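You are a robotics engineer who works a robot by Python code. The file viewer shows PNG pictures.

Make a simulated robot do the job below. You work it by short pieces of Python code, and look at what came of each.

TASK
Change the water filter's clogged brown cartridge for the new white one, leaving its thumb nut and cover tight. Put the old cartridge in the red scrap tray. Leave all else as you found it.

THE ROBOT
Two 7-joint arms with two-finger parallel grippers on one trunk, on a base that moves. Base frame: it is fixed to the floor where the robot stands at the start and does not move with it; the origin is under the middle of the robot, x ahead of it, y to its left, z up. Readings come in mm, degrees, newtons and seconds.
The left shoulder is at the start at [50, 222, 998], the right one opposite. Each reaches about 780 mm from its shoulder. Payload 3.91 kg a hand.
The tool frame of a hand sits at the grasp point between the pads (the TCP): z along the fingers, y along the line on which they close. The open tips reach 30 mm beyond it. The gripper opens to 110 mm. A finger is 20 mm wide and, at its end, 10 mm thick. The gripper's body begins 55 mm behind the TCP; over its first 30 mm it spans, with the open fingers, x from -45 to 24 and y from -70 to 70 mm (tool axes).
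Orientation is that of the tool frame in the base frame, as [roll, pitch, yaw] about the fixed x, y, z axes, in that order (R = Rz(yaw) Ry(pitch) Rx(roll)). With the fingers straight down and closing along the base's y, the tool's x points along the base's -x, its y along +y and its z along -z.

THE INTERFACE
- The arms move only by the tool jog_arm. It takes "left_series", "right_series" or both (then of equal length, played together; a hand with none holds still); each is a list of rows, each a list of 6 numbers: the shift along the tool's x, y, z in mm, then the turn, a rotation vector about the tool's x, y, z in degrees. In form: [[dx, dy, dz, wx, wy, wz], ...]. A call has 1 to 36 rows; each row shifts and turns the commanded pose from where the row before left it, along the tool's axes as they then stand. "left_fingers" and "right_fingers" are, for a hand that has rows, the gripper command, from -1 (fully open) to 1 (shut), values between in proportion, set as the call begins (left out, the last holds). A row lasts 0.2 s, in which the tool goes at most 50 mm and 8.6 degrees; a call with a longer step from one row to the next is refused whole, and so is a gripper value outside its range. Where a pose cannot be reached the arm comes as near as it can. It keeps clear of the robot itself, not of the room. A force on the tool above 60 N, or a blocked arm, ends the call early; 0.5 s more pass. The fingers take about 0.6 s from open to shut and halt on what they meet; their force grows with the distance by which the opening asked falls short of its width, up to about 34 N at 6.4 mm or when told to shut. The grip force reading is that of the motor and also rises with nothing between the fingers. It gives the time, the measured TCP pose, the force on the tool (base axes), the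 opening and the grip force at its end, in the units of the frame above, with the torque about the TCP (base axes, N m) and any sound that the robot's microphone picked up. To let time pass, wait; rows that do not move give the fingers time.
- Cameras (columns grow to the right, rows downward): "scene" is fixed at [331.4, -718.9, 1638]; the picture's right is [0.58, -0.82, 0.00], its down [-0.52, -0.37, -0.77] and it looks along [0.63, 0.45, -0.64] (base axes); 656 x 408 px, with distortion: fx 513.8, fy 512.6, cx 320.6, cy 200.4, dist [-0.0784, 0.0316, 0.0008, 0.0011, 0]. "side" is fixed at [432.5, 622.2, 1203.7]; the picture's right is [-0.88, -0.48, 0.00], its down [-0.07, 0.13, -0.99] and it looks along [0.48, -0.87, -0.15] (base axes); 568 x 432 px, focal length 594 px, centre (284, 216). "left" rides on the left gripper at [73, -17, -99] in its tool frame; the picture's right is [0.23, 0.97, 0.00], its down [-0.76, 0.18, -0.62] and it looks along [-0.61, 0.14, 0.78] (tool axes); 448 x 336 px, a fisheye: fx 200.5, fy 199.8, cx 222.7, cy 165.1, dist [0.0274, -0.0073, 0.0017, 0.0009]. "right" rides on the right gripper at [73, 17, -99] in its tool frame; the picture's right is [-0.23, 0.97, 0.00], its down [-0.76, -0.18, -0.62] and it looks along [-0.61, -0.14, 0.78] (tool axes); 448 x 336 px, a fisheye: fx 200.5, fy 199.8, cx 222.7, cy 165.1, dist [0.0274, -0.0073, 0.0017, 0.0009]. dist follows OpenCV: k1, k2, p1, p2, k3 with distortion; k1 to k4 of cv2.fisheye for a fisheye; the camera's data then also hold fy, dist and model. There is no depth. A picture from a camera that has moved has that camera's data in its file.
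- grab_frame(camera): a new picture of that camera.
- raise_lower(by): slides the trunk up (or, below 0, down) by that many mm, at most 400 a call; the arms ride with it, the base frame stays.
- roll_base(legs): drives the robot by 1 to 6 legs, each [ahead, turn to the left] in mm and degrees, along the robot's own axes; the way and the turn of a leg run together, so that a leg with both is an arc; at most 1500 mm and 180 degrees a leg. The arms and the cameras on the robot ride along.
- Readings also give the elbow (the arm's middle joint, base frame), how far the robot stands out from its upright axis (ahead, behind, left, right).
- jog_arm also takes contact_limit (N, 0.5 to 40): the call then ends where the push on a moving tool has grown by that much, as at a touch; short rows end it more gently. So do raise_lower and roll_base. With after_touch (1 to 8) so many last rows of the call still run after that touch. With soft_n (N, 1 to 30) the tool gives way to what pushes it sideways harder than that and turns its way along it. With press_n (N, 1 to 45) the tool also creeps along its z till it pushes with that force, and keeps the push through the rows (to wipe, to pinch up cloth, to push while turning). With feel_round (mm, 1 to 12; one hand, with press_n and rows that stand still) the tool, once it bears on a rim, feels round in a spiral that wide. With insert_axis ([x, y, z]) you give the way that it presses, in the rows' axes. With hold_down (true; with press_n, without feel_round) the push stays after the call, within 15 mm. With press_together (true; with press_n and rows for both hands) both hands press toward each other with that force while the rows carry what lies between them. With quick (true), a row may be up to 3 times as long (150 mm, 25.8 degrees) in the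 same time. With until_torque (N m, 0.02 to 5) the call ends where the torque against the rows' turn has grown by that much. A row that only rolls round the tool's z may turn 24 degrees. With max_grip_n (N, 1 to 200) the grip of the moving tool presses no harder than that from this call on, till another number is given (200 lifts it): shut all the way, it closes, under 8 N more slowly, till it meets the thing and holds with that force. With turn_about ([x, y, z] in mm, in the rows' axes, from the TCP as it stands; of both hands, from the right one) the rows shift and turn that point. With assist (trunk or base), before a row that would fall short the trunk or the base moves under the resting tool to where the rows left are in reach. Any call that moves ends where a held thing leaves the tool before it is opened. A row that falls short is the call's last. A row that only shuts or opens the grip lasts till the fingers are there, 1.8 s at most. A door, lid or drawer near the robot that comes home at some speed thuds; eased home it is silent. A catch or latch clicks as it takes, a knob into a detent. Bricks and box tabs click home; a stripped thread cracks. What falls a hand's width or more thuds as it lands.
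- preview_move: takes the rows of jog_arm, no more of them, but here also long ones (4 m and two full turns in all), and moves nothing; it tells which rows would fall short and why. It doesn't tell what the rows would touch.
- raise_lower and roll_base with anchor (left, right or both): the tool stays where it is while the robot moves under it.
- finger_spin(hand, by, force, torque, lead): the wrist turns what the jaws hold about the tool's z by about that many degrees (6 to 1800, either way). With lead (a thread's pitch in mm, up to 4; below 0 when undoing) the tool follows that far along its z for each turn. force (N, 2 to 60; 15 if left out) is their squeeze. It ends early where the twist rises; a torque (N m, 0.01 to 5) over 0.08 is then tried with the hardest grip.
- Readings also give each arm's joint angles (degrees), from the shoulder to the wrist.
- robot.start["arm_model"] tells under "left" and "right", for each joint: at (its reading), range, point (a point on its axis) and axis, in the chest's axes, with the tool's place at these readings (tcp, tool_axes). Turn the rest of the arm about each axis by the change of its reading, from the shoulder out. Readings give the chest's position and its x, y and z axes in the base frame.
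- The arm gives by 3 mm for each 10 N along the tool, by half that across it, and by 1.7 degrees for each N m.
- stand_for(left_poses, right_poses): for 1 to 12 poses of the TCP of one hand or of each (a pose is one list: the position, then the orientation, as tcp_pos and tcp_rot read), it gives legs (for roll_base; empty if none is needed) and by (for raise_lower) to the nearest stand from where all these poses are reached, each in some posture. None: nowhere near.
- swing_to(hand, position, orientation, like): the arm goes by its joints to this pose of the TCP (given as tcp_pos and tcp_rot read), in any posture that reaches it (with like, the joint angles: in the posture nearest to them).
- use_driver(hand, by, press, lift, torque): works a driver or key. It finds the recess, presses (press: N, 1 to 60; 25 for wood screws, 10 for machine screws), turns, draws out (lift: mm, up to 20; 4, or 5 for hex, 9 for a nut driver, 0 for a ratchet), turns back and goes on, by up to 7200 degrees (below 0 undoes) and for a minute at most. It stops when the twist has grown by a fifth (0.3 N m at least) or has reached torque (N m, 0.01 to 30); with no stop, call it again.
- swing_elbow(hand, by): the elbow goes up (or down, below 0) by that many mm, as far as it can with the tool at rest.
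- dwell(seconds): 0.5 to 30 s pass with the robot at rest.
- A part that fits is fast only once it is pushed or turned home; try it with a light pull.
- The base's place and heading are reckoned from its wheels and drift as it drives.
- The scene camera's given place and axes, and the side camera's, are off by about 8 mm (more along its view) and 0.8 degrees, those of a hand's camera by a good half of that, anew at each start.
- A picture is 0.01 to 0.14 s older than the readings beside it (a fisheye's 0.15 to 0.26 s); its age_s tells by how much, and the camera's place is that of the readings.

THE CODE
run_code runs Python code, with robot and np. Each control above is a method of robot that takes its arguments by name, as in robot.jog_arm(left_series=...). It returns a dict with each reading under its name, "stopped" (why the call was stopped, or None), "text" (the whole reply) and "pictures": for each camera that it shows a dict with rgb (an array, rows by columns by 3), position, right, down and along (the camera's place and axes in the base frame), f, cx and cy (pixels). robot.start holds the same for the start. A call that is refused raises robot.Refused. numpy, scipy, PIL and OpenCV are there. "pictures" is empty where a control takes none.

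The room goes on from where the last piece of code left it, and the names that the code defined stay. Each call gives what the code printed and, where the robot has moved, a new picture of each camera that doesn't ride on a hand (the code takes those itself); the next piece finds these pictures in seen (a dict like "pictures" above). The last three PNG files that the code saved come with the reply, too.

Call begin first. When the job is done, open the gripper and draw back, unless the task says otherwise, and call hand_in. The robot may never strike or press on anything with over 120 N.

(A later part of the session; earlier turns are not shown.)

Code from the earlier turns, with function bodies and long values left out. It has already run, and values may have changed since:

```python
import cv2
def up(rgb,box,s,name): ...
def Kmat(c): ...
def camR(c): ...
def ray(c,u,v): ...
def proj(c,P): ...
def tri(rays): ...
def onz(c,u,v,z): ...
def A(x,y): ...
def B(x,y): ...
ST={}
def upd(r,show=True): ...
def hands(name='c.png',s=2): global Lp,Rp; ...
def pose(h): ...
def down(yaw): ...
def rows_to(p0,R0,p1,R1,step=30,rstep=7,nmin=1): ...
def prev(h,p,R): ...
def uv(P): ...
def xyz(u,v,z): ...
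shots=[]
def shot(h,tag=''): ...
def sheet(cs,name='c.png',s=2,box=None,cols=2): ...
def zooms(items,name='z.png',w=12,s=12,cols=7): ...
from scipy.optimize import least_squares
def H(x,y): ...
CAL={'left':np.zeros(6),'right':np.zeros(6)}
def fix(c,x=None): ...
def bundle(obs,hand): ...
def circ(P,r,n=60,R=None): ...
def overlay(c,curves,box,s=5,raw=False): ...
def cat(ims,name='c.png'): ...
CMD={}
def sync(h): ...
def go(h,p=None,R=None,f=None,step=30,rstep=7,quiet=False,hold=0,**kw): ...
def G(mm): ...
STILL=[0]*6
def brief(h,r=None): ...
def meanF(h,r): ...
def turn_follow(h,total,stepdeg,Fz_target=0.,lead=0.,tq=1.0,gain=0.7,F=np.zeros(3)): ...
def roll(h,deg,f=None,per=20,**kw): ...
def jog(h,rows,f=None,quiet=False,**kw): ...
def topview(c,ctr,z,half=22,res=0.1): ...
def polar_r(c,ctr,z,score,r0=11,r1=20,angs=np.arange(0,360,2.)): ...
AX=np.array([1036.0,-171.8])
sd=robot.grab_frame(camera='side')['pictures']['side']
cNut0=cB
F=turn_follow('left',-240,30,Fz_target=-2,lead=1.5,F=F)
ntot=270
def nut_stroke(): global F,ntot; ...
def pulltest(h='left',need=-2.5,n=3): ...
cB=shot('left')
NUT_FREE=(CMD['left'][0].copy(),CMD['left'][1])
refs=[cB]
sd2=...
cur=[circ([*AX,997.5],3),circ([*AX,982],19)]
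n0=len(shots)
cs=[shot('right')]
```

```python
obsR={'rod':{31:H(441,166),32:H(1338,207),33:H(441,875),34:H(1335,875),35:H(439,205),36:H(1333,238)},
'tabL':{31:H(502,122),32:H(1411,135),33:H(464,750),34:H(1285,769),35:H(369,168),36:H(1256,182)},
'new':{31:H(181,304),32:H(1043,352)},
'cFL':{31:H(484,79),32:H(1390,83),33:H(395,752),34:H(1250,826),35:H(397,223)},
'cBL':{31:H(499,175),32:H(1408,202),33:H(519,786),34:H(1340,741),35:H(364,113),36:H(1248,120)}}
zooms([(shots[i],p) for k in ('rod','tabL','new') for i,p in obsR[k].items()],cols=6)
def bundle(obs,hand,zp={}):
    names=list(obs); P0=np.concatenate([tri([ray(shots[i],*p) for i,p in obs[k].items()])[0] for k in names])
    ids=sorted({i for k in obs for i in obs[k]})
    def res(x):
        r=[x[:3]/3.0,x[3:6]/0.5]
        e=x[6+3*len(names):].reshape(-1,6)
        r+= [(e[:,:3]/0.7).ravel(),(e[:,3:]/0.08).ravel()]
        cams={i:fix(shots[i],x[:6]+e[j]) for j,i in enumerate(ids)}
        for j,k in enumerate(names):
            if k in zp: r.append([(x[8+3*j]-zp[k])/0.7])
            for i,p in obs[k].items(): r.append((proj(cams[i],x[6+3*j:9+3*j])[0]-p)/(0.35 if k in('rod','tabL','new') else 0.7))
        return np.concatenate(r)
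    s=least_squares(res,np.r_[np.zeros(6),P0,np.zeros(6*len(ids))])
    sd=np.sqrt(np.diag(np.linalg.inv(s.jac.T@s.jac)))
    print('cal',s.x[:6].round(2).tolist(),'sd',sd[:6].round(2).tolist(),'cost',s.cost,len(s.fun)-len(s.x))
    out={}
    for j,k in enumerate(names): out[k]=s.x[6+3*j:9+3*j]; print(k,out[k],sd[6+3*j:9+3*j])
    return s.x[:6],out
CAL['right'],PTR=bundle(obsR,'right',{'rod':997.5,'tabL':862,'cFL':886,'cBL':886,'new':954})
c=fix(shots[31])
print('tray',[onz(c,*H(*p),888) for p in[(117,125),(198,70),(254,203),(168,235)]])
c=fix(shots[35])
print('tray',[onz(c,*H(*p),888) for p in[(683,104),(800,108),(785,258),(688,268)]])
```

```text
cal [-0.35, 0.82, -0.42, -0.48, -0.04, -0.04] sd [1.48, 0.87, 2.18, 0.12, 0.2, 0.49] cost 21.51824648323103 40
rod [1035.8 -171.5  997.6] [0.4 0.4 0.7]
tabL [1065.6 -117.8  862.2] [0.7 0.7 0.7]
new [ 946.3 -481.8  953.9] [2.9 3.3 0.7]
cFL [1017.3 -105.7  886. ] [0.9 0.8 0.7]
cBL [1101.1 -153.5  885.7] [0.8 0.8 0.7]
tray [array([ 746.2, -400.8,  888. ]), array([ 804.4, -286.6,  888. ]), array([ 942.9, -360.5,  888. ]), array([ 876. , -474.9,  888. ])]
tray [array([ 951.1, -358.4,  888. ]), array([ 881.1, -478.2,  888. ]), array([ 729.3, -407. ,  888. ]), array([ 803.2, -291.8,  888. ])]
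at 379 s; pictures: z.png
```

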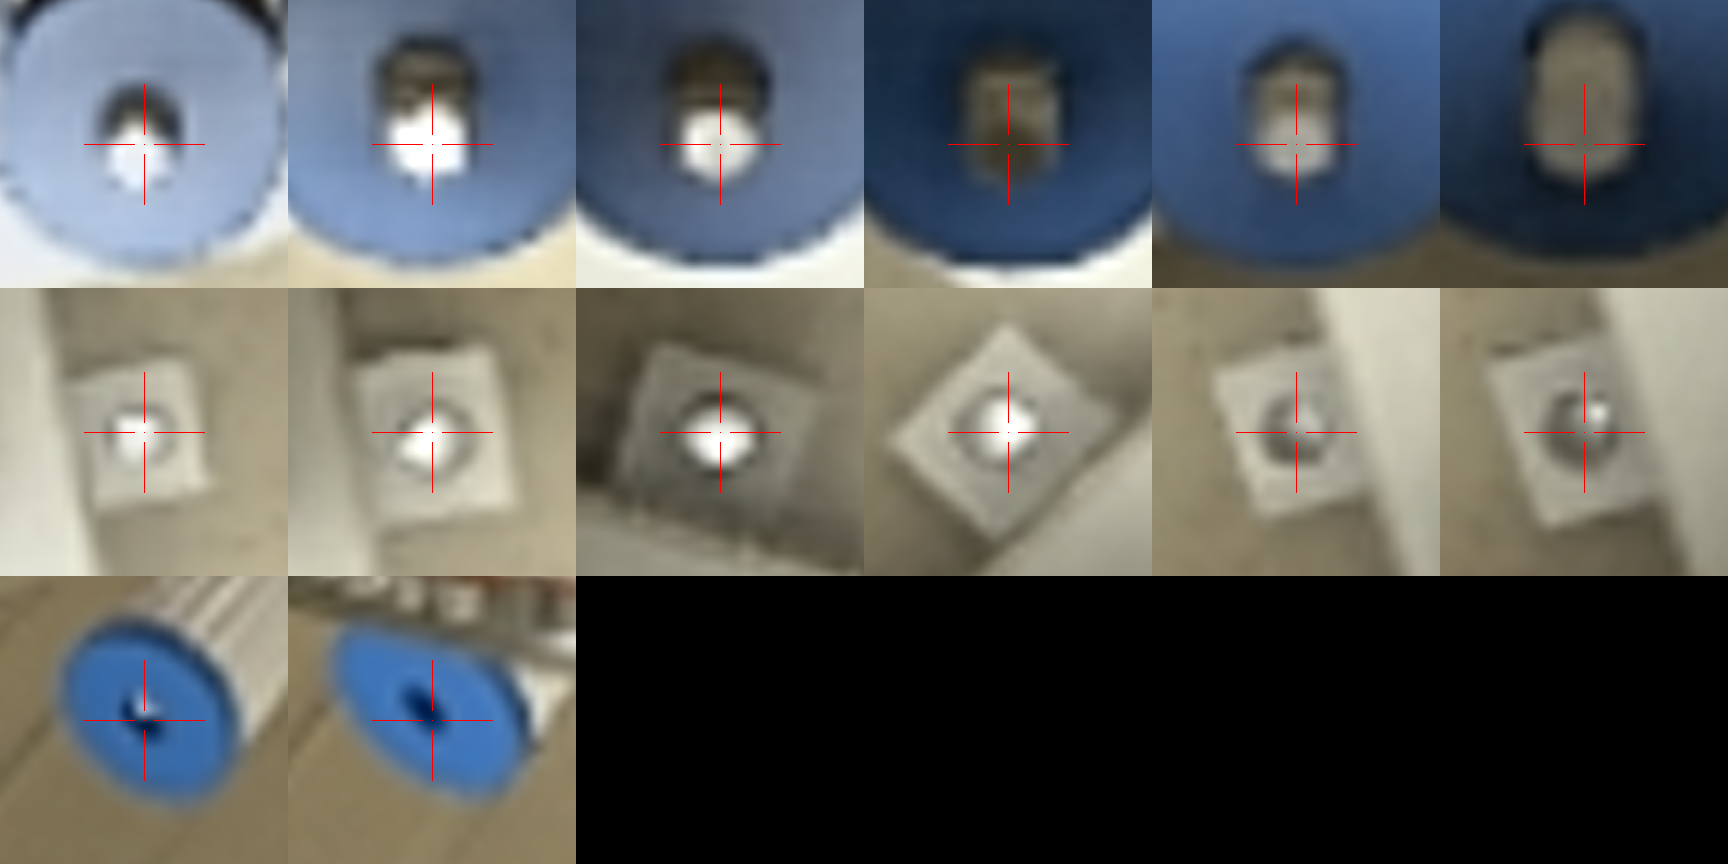

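```python
go('right',[*AX,1100],down(-29),quiet=True)
roll('right',-180,per=12,quiet=True)
go('right',[*AX,1060],down(151),f=G(60))
go('right',[*AX,1035],down(151),hold=2)
r=go('right',[*AX,985],down(151),step=5,contact_limit=4,hold=3)
assert not r['stopped']
cOpenOld=shot('right')
r=jog('right',[STILL]*6,f=1,max_grip_n=8)
r=jog('right',[STILL]*3,f=1,max_grip_n=20)
cOld0=shot('right')
r=go('right',[*AX,1005],down(151),step=2.5,contact_limit=5,hold=3)
cOld1=shot('right')
sheet([cOpenOld,cOld0,cOld1],box=(150,50,300,220),s=4,cols=3)
up(robot.grab_frame(camera='side')['pictures']['side']['rgb'],(150,170,290,350),5,'a.png')
```

```text
t=384.0 right p=[1036.0, -172.2, 1060.3] r=[-180.0, -0.1, 151.0] F=[0.6, 0.0, 0.2] T=[0.0, 0.0, 0.04] gap=59.8 gf=0.0 q7=-121.5
t=384.7 right p=[1035.5, -172.6, 1034.3] r=[-179.8, -0.2, 151.1] Fm=[-0.27, 0.12, -0.28] T=[0.01, -0.02, -0.01] gap=59.8 gf=0.1 q7=-120.8
t=387.5 right p=[1036.5, -172.1, 984.8] r=[-179.9, -0.2, 151.2] Fm=[0.38, -0.17, -0.33] T=[-0.02, -0.01, 0.01] gap=59.8 gf=0.2 q7=-120.7
t=391.0 right p=[1036.3, -171.9, 985.0] r=[-179.8, -0.2, 151.2] Fm=[-0.04, -0.05, 0.16] T=[-0.01, 0.01, -0.04] gap=37.7 gf=9.9 q7=-120.5
t=391.7 right p=[1036.4, -171.9, 985.0] r=[-179.8, -0.2, 151.2] Fm=[-0.02, -0.25, 0.15] T=[0.02, -0.01, -0.04] gap=37.4 gf=19.3 q7=-120.5
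t=394.8 right p=[1037.0, -172.3, 1006.0] r=[-179.7, -0.2, 151.0] Fm=[-0.29, -0.09, -0.59] T=[0.0, 0.04, -0.01] gap=37.4 gf=19.6 q7=-120.6
at 395 s; pictures: scene, side, c.png, a.png
```

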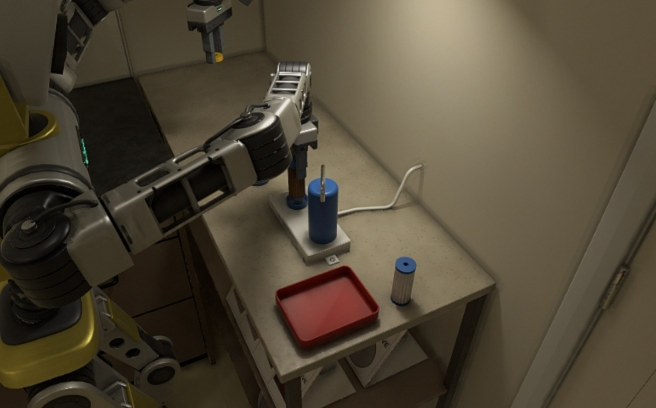

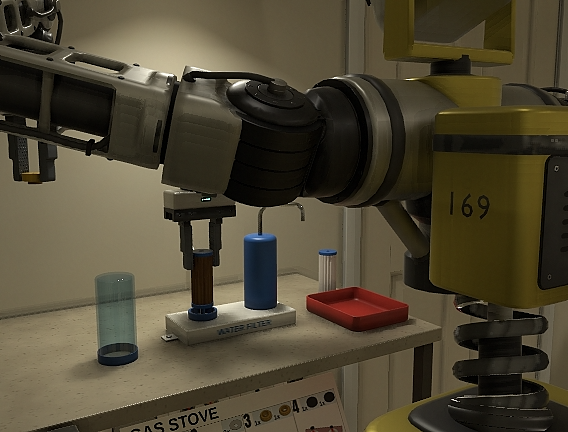

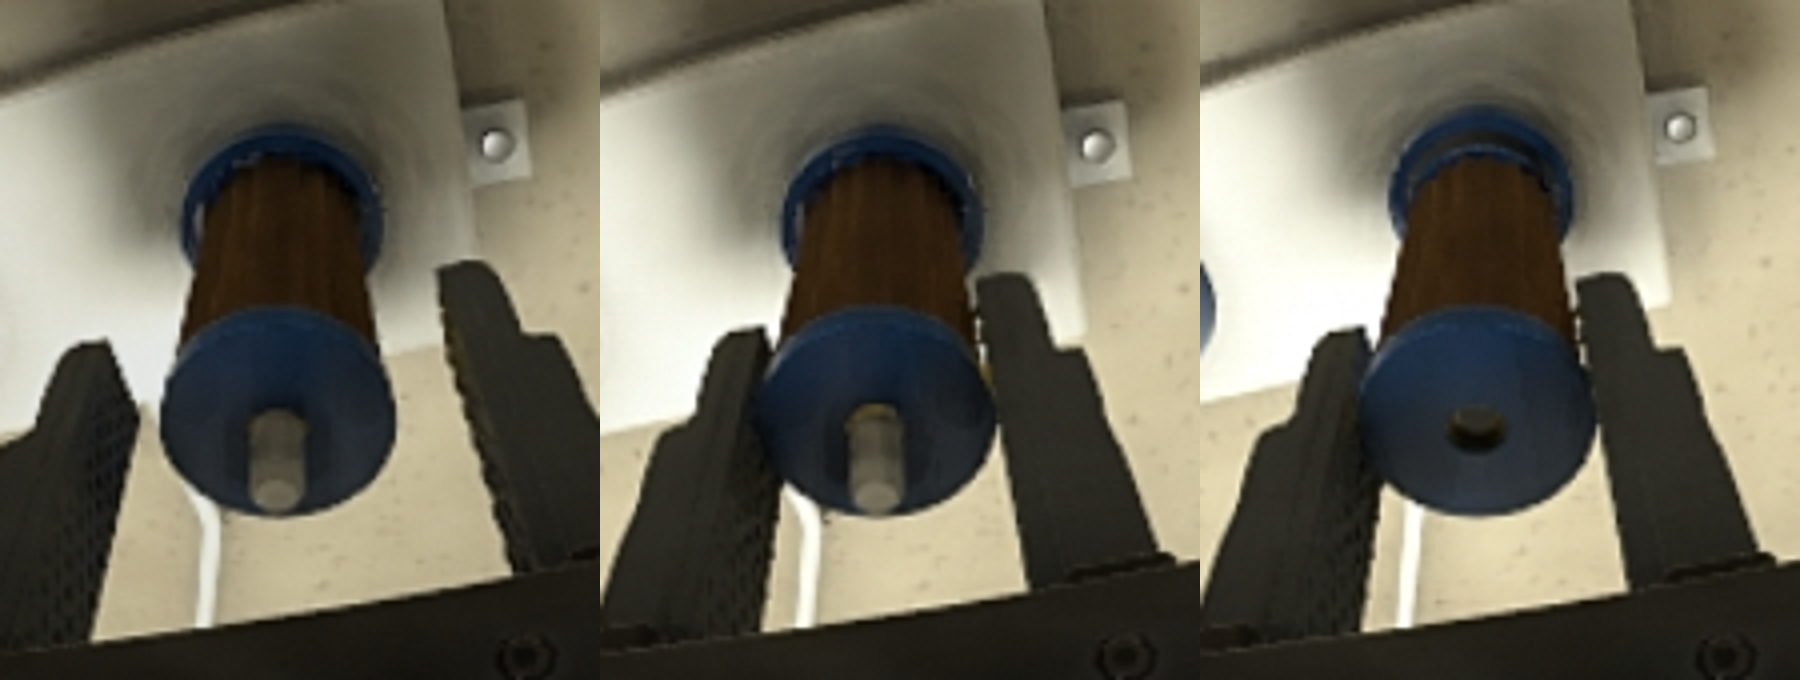

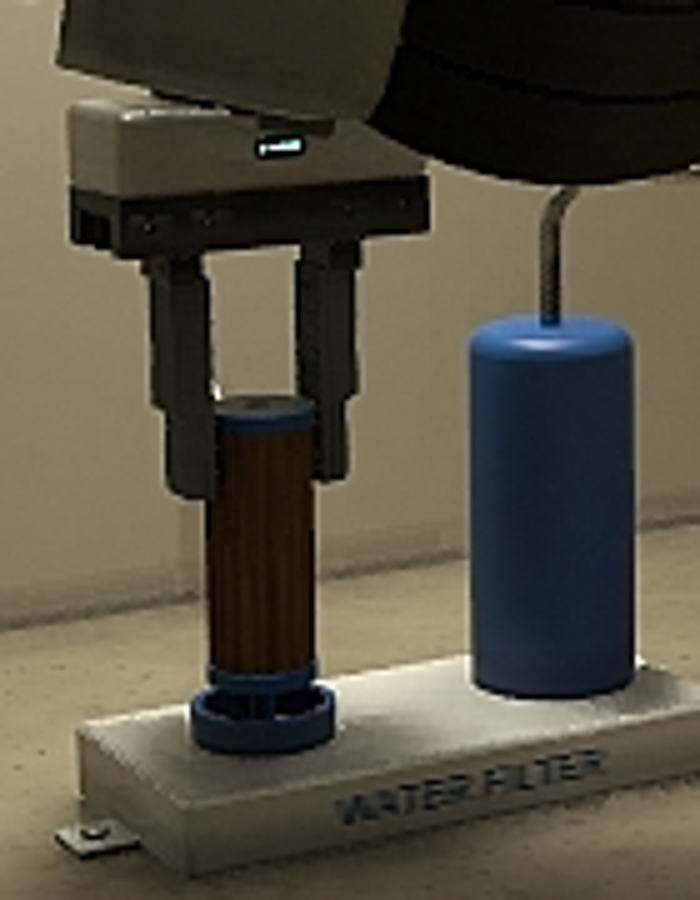

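```python
r=go('right',[*AX,1090],down(151),step=5,contact_limit=5,hold=3); assert not r['stopped']
refR=[shot('right')]
r=go('right',[*AX,1103],down(151),step=5,contact_limit=5,hold=3); assert not r['stopped']
refR.append(shot('right')); sdOld=robot.grab_frame(camera='side')['pictures']['side']; scOld=robot.grab_frame(camera='scene')['pictures']['scene']
r=go('right',[*AX,1135],down(151),step=10,hold=3)
refR.append(shot('right'))
sheet(refR,box=(150,20,300,190),s=4,cols=3)
up(sdOld['rgb'],(150,170,290,350),5,'a.png')
go('right',xyz(875,347,1135),down(151),step=20)
go('right',xyz(875,62,1135),down(151),step=20)
go('right',xyz(900,62,1060),down(151),step=20)
cB=shot('right'); sheet([cB],'d.png')
```

```text
t=399.5 right p=[1036.4, -172.6, 1089.4] r=[-179.8, -0.1, 151.2] Fm=[-0.07, 0.02, -0.56] T=[0.01, -0.03, -0.01] gap=37.4 gf=20.0 q7=-122.1
t=401.4 right p=[1035.2, -172.3, 1102.7] r=[-179.8, -0.1, 151.2] Fm=[0.33, 0.26, -0.98] T=[0.01, -0.01, -0.02] gap=37.4 gf=19.5 q7=-122.5
t=403.4 right p=[1035.3, -172.4, 1135.4] r=[-179.8, -0.1, 151.2] Fm=[-0.02, 0.0, -0.57] T=[0.0, 0.01, -0.02] gap=37.4 gf=19.9 q7=-124.2
t=405.6 right p=[932.2, -115.0, 1135.1] r=[-179.9, -0.1, 151.1] F=[1.0, 0.2, -0.9] T=[-0.01, 0.04, 0.0] gap=37.4 gf=19.4 q7=-98.3
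t=409.0 right p=[796.7, -365.3, 1134.3] r=[-179.8, -0.2, 151.1] F=[0.6, -0.4, -0.2] T=[0.01, 0.0, 0.0] gap=37.4 gf=19.2 q7=-118.9
t=410.1 right p=[820.1, -377.3, 1060.3] r=[-179.7, -0.2, 151.1] F=[-0.4, 0.2, -0.8] T=[-0.01, -0.02, 0.0] gap=37.4 gf=20.0 q7=-121.1
at 411 s; pictures: scene, side, c.png, a.png, d.png
```

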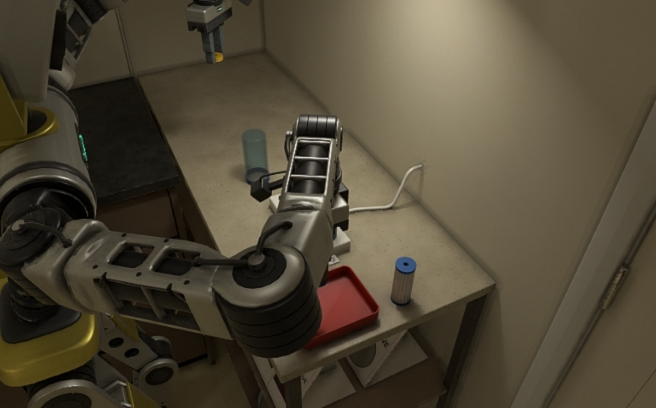

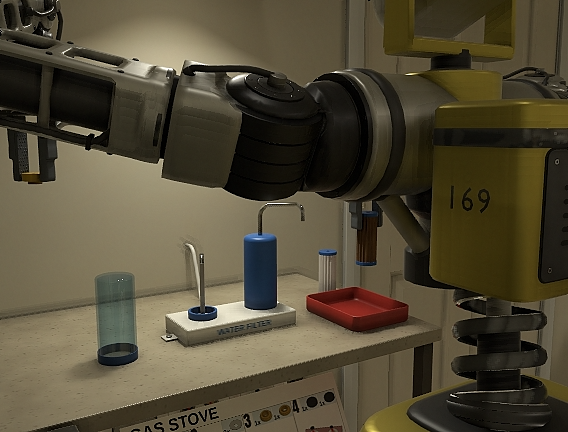

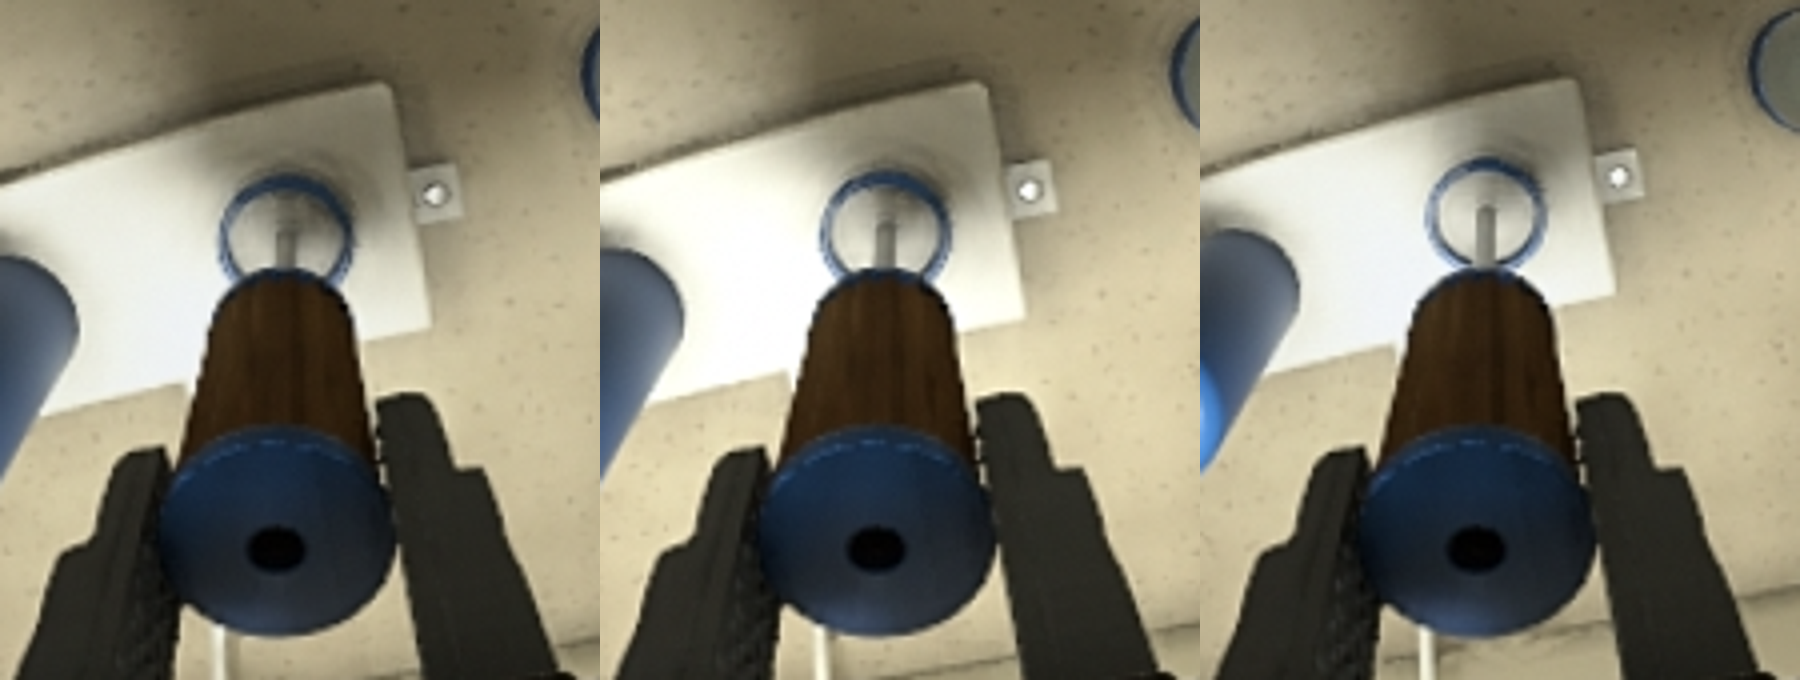

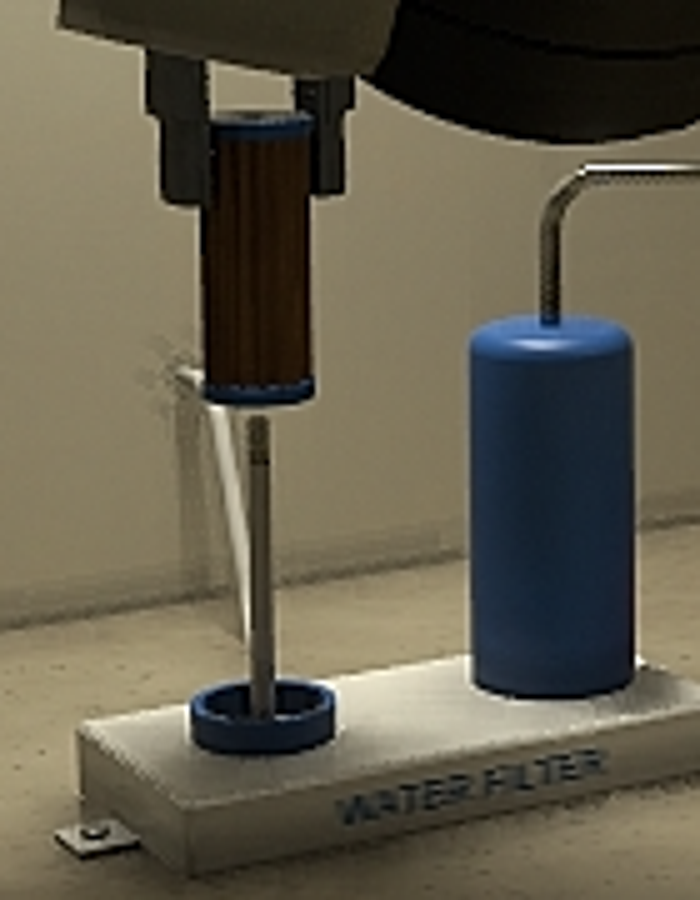

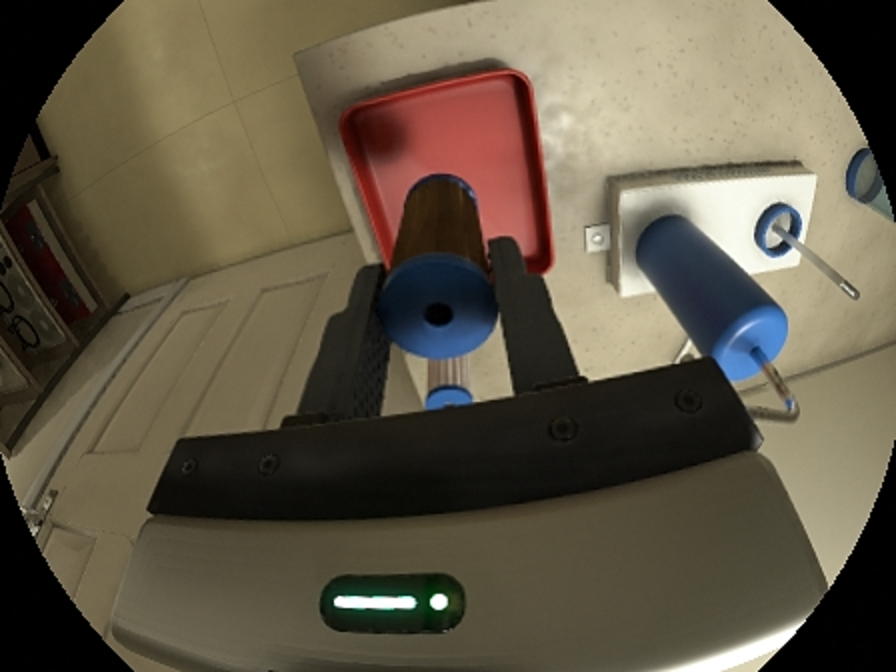

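```python
TP=xyz(900,64,0)[:2]
r=go('right',[*TP,980],down(151),step=6,contact_limit=5,hold=2); assert not r['stopped']
r=go('right',[*TP,950],down(151),step=2,contact_limit=3,hold=3); assert r['stopped']
print(ST['right_elbow'])
jog('right',[STILL]*4,f=G(60))
go('right',[*TP,1040],down(151),step=10)
go('right',[*TP,1130],down(151),step=25)
cB=shot('right'); sheet([cB],'d.png')
```

```text
t=414.4 right p=[818.4, -375.8, 978.3] r=[-179.8, -0.2, 151.1] Fm=[0.44, 0.15, -1.17] T=[-0.02, 0.03, 0.03] gap=37.4 gf=19.8 q7=-119.4
t=417.3 right p=[820.0, -377.7, 960.1] r=[-179.7, -0.2, 151.1] F=[0.0, 0.8, -0.3] T=[0.02, 0.0, -0.03] gap=37.4 gf=19.7 q7=-119.5 | stopped in row 12 (right hand): the force on the tool changed by as much as was asked; the commanded pose now lies on the row's line, as far along as the tool got
[575.0, -507.8, 1218.4]
t=418.7 right p=[819.8, -377.8, 960.1] r=[179.7, 0.0, 151.0] Fm=[0.15, 0.11, 0.11] T=[-0.03, 0.03, 0.0] gap=59.7 gf=0.0 q7=-119.6
t=420.7 right p=[820.2, -374.2, 1042.3] r=[179.7, 0.2, 151.0] F=[-0.1, -0.3, 0.1] T=[-0.01, 0.01, 0.02] gap=59.7 gf=0.1 q7=-120.1
t=422.0 right p=[818.3, -375.9, 1132.2] r=[179.9, 0.2, 150.8] F=[-0.1, -0.4, -0.1] T=[0.0, 0.02, 0.01] gap=59.7 gf=0.0 q7=-121.5
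at 422 s; pictures: scene, side, d.png
```

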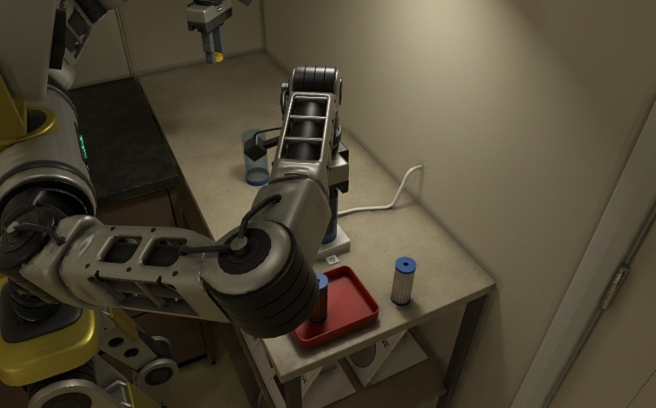

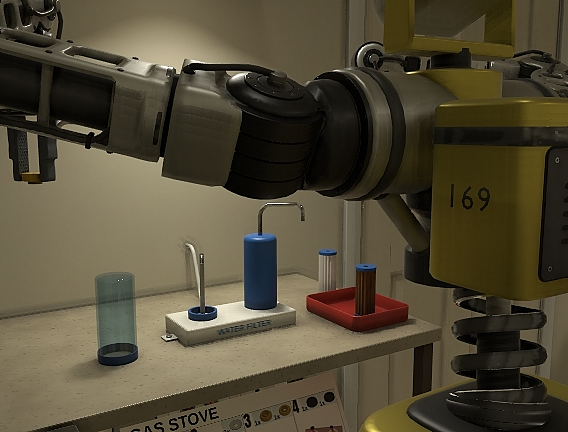

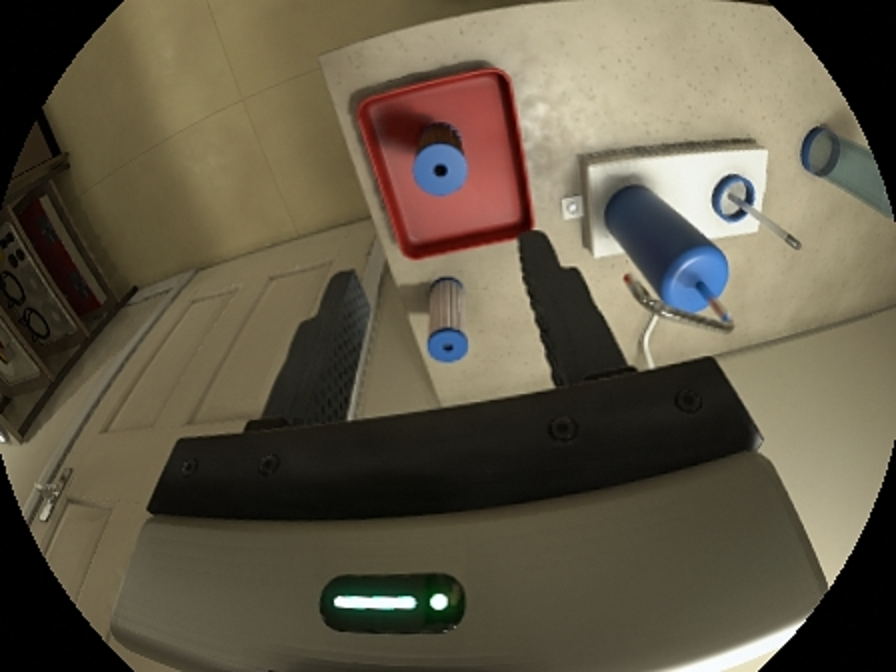

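```python
NP=onz(fix(cB),*H(448,348),954)[:2]; print(NP)
prev('right',[*NP,1130],down(151))
go('right',[*NP,1130],down(151),step=20)
go('right',[*NP,1060],down(151),step=20)
go('right',[*NP,1020],down(151),step=20,hold=1)
v1=shot('right')
roll('right',180,per=12); v2=shot('right')
roll('right',-180,per=12); v3=shot('right')
def hole(c,guess,z,rad=7.):
    # centroid of the dark bore in a top view
    im=topview(c,guess,z,half=rad*1.6,res=0.1).astype(float); g=im[...,2]
    n=g.shape[0]; yy,xx=np.mgrid[:n,:n]; X=(xx+0.5)*0.1-rad*1.6; Yy=-((yy+0.5)*0.1-rad*1.6)
    ring=(np.hypot(X,Yy)>rad*1.25); bg=np.median(g[ring]); m=g<(bg+g.min())/2
    return np.array(guess)+[X[m].mean(),Yy[m].mean()], 2*np.sqrt(m.sum()*0.01/np.pi)
for c in(v1,v2,v3): print(hole(c,NP,954),c['tcp'])
print('old',hole(refR[1],AX,refR[1]['tcp'][2]-3),refR[1]['tcp'])
cur=[circ([*NP,954],19),circ([*NP,954],4.7),circ([*NP,858],19)]
cat([overlay(c,cur,(180,50,265,160),7) for c in(v1,v2,v3)])
```

```text
[ 945.9 -483.1]
every row is in reach
t=424.7 right p=[944.1, -480.5, 1130.5] r=[179.9, 0.0, 150.8] F=[-0.1, 0.9, -0.3] T=[0.02, 0.04, -0.06] gap=59.7 gf=0.1 q7=-151.9
t=425.8 right p=[944.2, -483.7, 1059.4] r=[-180.0, 0.0, 150.8] F=[0.3, 0.7, -0.5] T=[0.03, 0.01, 0.0] gap=59.7 gf=0.0 q7=-150.1
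t=426.7 right p=[944.7, -483.2, 1019.4] r=[-180.0, 0.0, 150.8] F=[0.0, 0.8, 0.2] T=[-0.02, 0.0, 0.04] gap=59.7 gf=0.1 q7=-149.6
t=430.5 right p=[945.8, -483.1, 1019.0] r=[180.0, 0.1, -29.2] F=[-0.1, -0.1, -0.2] T=[0.01, 0.0, 0.02] gap=59.7 gf=0.0 q7=29.5
t=434.4 right p=[945.5, -482.7, 1019.2] r=[179.9, 0.1, 151.3] F=[-0.2, -1.1, 0.1] T=[-0.01, 0.03, 0.02] gap=59.7 gf=0.1 q7=-150.3
(array([ 948.3, -484.4]), np.float64(5.569211372335276)) [ 944.7 -483.3 1019.3]
(array([ 944.3, -483.1]), np.float64(7.617186229414466)) [ 945.8 -483.1 1019. ]
(array([ 947.1, -485.5]), np.float64(5.050048324624757)) [ 945.6 -482.7 1019. ]
old (array([1033.7, -172.9]), np.float64(8.865499258163728)) [1035.3 -172.3 1102.7]
at 435 s; pictures: scene, side, c.png
```

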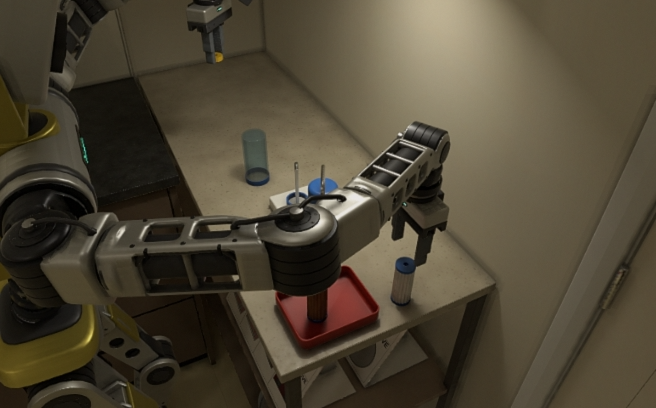

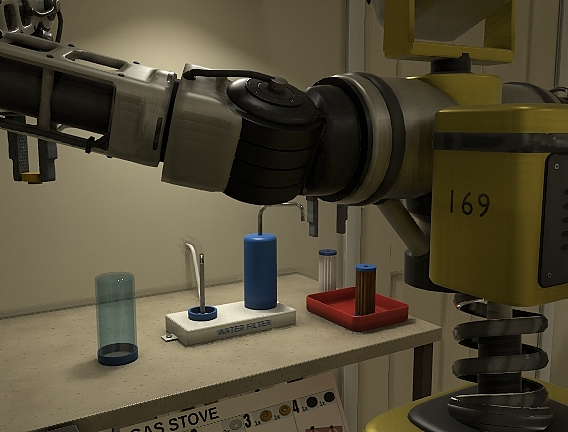

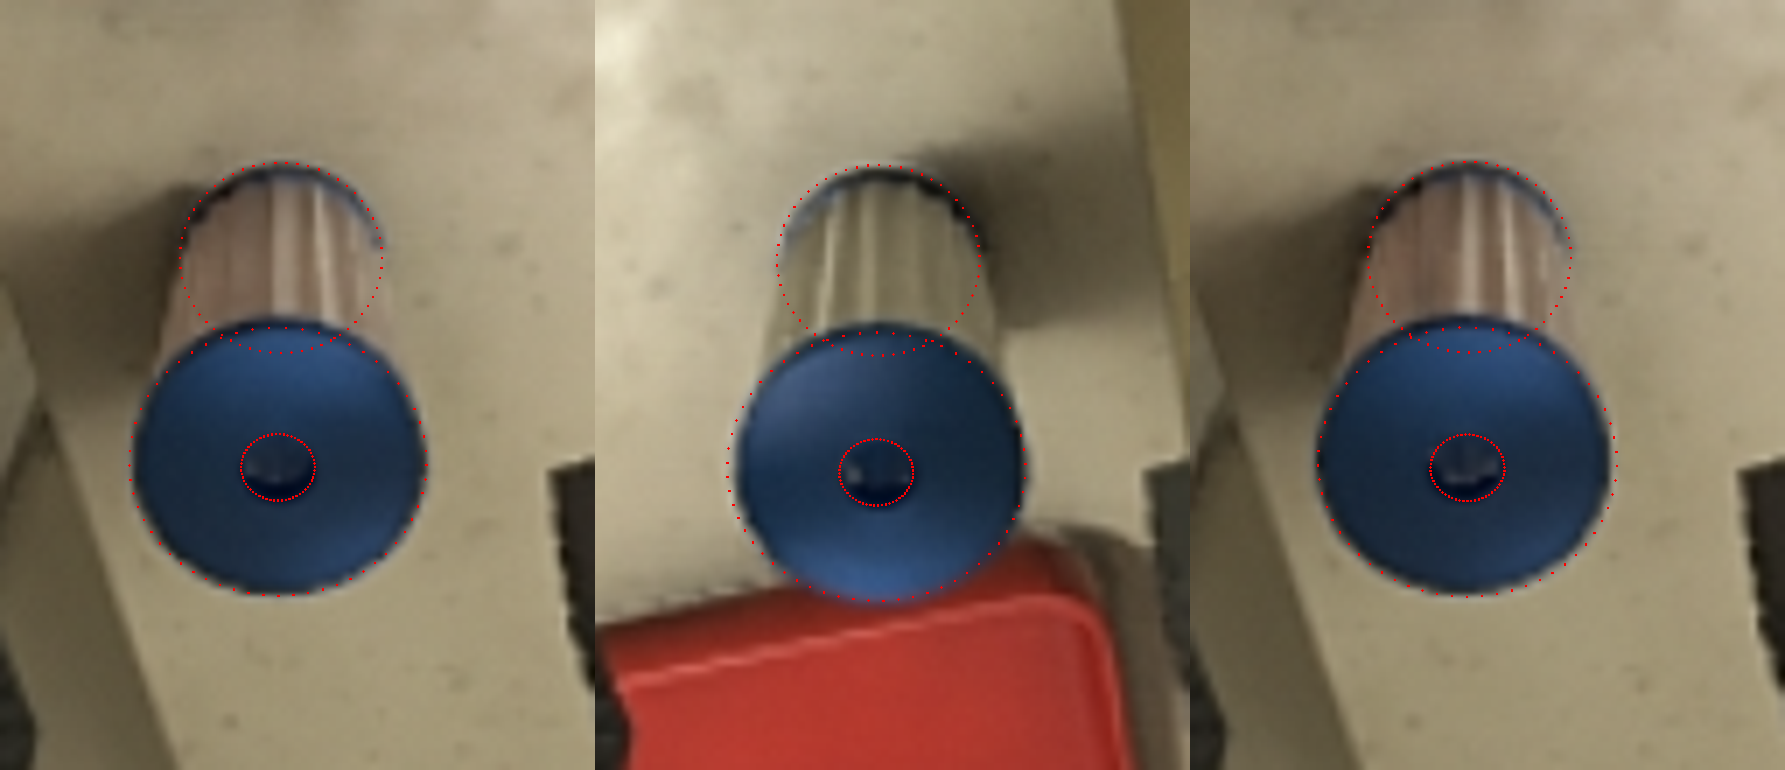

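```python
NP=np.array([945.6,-483.3])
r=go('right',[*NP,990],down(151),step=10,hold=1)
r=go('right',[*NP,957],down(151),step=5,contact_limit=4,hold=3); assert not r['stopped']
cOpenNew=shot('right')
r=jog('right',[STILL]*6,f=1,max_grip_n=6)
r=jog('right',[STILL]*3,f=1,max_grip_n=20)
cNew0=shot('right')
r=go('right',[*NP,990],down(151),step=5,hold=3)
cNew1=shot('right')
sheet([cOpenOld,cOpenNew,cNew0,cNew1],box=(170,70,270,200),s=4.4,cols=4)
a=refR[1]['rgb'];b=cNew1['rgb']
m=np.dstack([a[...,2],b[...,2],b[...,2]]);up(m,(170,70,270,200),7,'a.png')
```

```text
t=435.8 right p=[945.1, -483.3, 989.3] r=[179.9, 0.0, 151.0] F=[0.4, -0.2, 0.3] T=[-0.03, 0.02, -0.02] gap=59.7 gf=0.0 q7=-149.9
t=438.0 right p=[945.0, -483.3, 955.7] r=[179.9, 0.0, 151.0] Fm=[0.06, -0.27, 0.11] T=[0.02, -0.01, -0.03] gap=59.7 gf=0.0 q7=-150.2
t=441.5 right p=[945.0, -483.5, 955.9] r=[179.9, 0.1, 151.0] Fm=[0.04, -0.09, 0.03] T=[0.01, 0.01, 0.0] gap=37.3 gf=6.6 q7=-150.2
t=442.2 right p=[945.0, -483.5, 955.9] r=[179.9, 0.1, 151.0] Fm=[0.07, 0.08, 0.01] T=[0.01, -0.01, 0.02] gap=37.2 gf=19.2 q7=-150.2
t=444.8 right p=[945.8, -483.7, 988.7] r=[179.9, 0.1, 151.0] Fm=[-0.19, 0.11, -0.46] T=[-0.01, -0.02, 0.02] gap=37.2 gf=19.0 q7=-150.0
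at 445 s; pictures: scene, side, c.png, a.png
```

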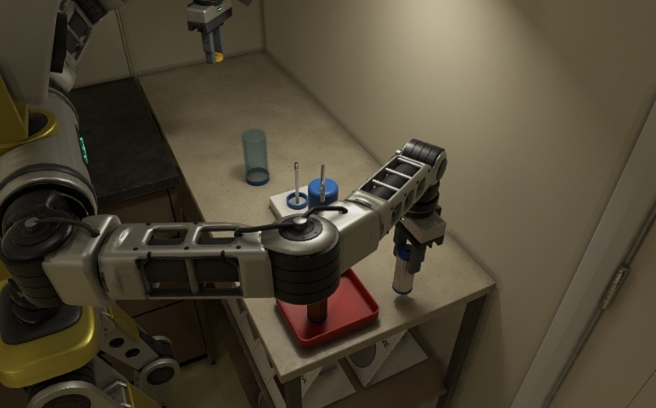

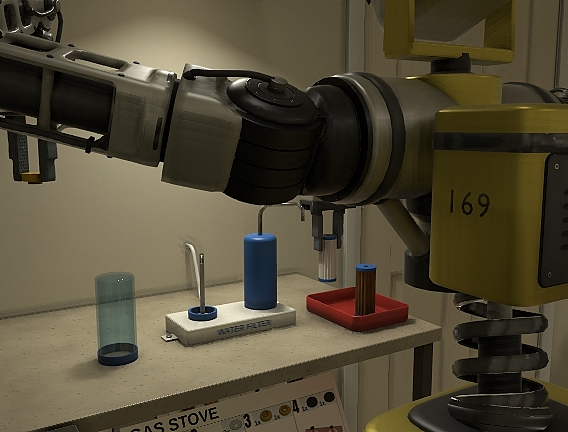

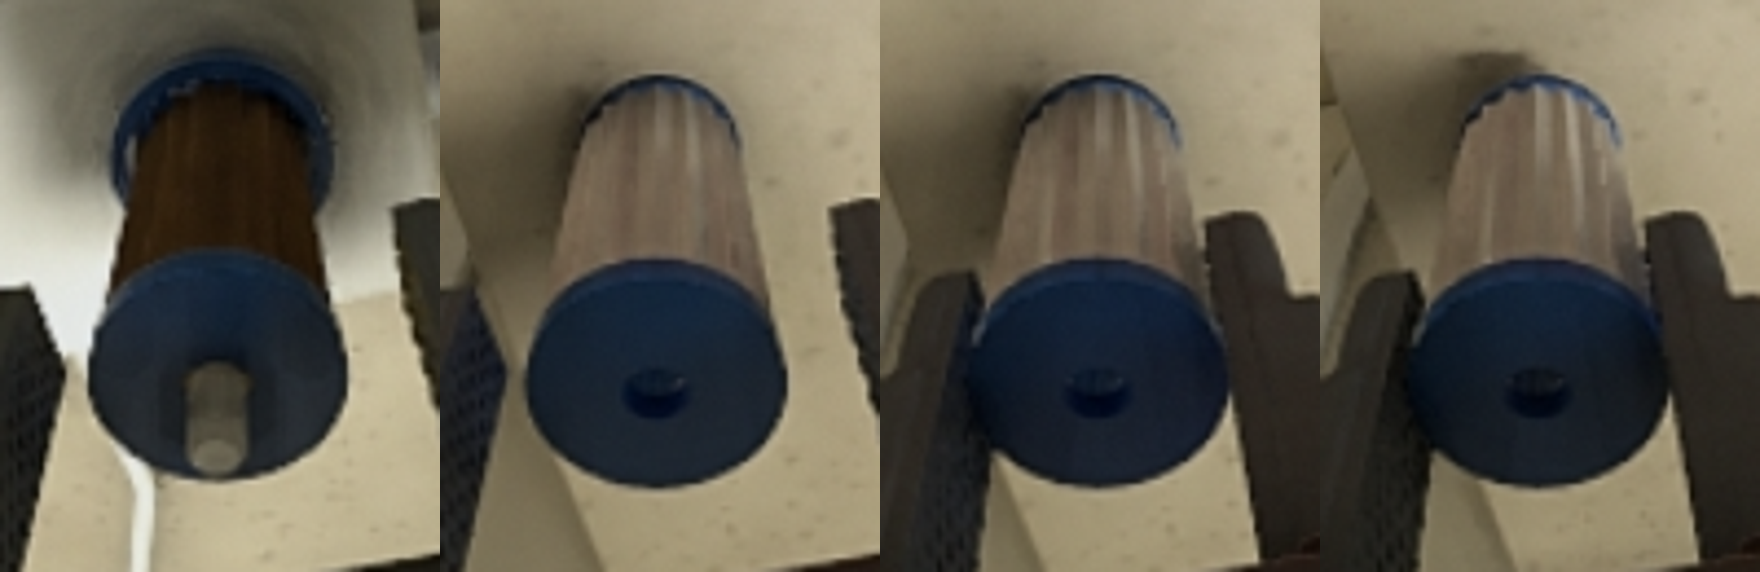

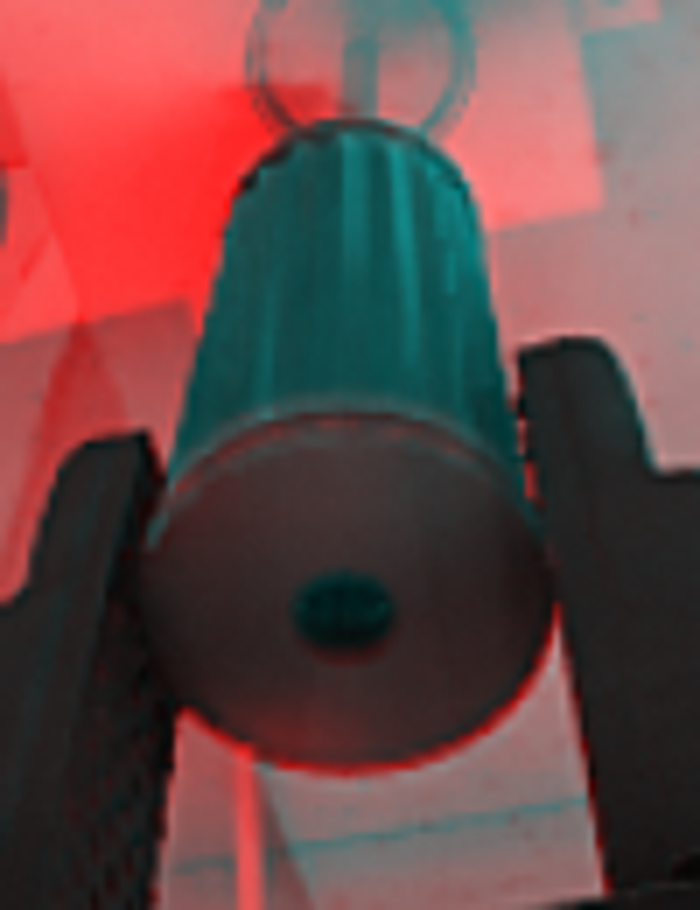

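```python
go('right',[*NP,1135],down(151),step=20)
go('right',xyz(885,45,1135),down(151),step=20)
go('right',xyz(885,347,1135),down(151),step=20)
go('right',[*AX,1135],down(151),step=15,hold=2)
go('right',[*AX,1120],down(151),step=8,hold=2)
go('right',[*AX,1103],down(151),step=5,hold=3,contact_limit=4)
cN=shot('right'); sdN=robot.grab_frame(camera='side')['pictures']['side']
sheet([refR[1],cN],box=(190,45,270,125),s=10,cols=2)
up(np.hstack([sdOld['rgb'][215:285,175:230],sdN['rgb'][215:285,175:230]]),(0,0,110,70),12,'a.png')
def shift(a,b,box,ch=None):
    x0,y0,x1,y1=box
    f=lambda im:(cv2.cvtColor(np.ascontiguousarray(im),cv2.COLOR_RGB2GRAY) if ch is None else im[...,ch]).astype(np.float32)
    A_,B_=f(a),f(b); s=8; m=5
    T=cv2.resize(A_[y0:y1,x0:x1],None,fx=s,fy=s,interpolation=cv2.INTER_CUBIC); I=cv2.resize(B_[y0-m:y1+m,x0-m:x1+m],None,fx=s,fy=s,interpolation=cv2.INTER_CUBIC)
    R_=cv2.matchTemplate(I,T,cv2.TM_CCOEFF_NORMED); _,v,_,l=cv2.minMaxLoc(R_); return (np.array(l)/s-m).round(2).tolist(),round(v,3)
print('ring',shift(refR[1]['rgb'],cN['rgb'],(203,58,241,85),0),'tab',shift(refR[1]['rgb'],cN['rgb'],(248,57,268,78)))
```

```text
t=447.4 right p=[946.3, -481.6, 1134.7] r=[179.9, 0.0, 151.0] F=[0.0, 0.0, -0.9] T=[0.0, -0.01, -0.03] gap=37.2 gf=18.8 q7=-153.1
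t=449.7 right p=[796.6, -387.9, 1135.5] r=[180.0, 0.1, 151.0] F=[0.2, -0.2, 0.1] T=[-0.03, 0.04, -0.02] gap=37.2 gf=19.3 q7=-122.7
t=453.3 right p=[941.7, -120.3, 1132.4] r=[179.9, -0.1, 151.0] F=[-1.1, -0.7, -0.1] T=[0.01, -0.02, 0.0] gap=37.2 gf=18.9 q7=-99.2
t=455.3 right p=[1033.6, -173.4, 1134.3] r=[179.9, -0.1, 151.0] Fm=[-0.31, -0.61, -0.62] T=[0.01, -0.02, 0.0] gap=37.2 gf=19.2 q7=-123.3
t=456.2 right p=[1034.9, -171.8, 1120.4] r=[179.9, 0.0, 151.0] Fm=[0.03, 0.02, -1.15] T=[-0.03, 0.01, 0.0] gap=37.2 gf=19.4 q7=-122.6
t=457.8 right p=[1034.9, -172.5, 1102.7] r=[179.9, 0.0, 151.0] Fm=[-0.1, 0.32, -0.43] T=[0.05, 0.0, 0.0] gap=37.2 gf=19.8 q7=-121.7
ring ([-0.75, 0.0], 0.986) tab ([-0.75, -0.12], 0.981)
at 458 s; pictures: scene, side, c.png, a.png
```

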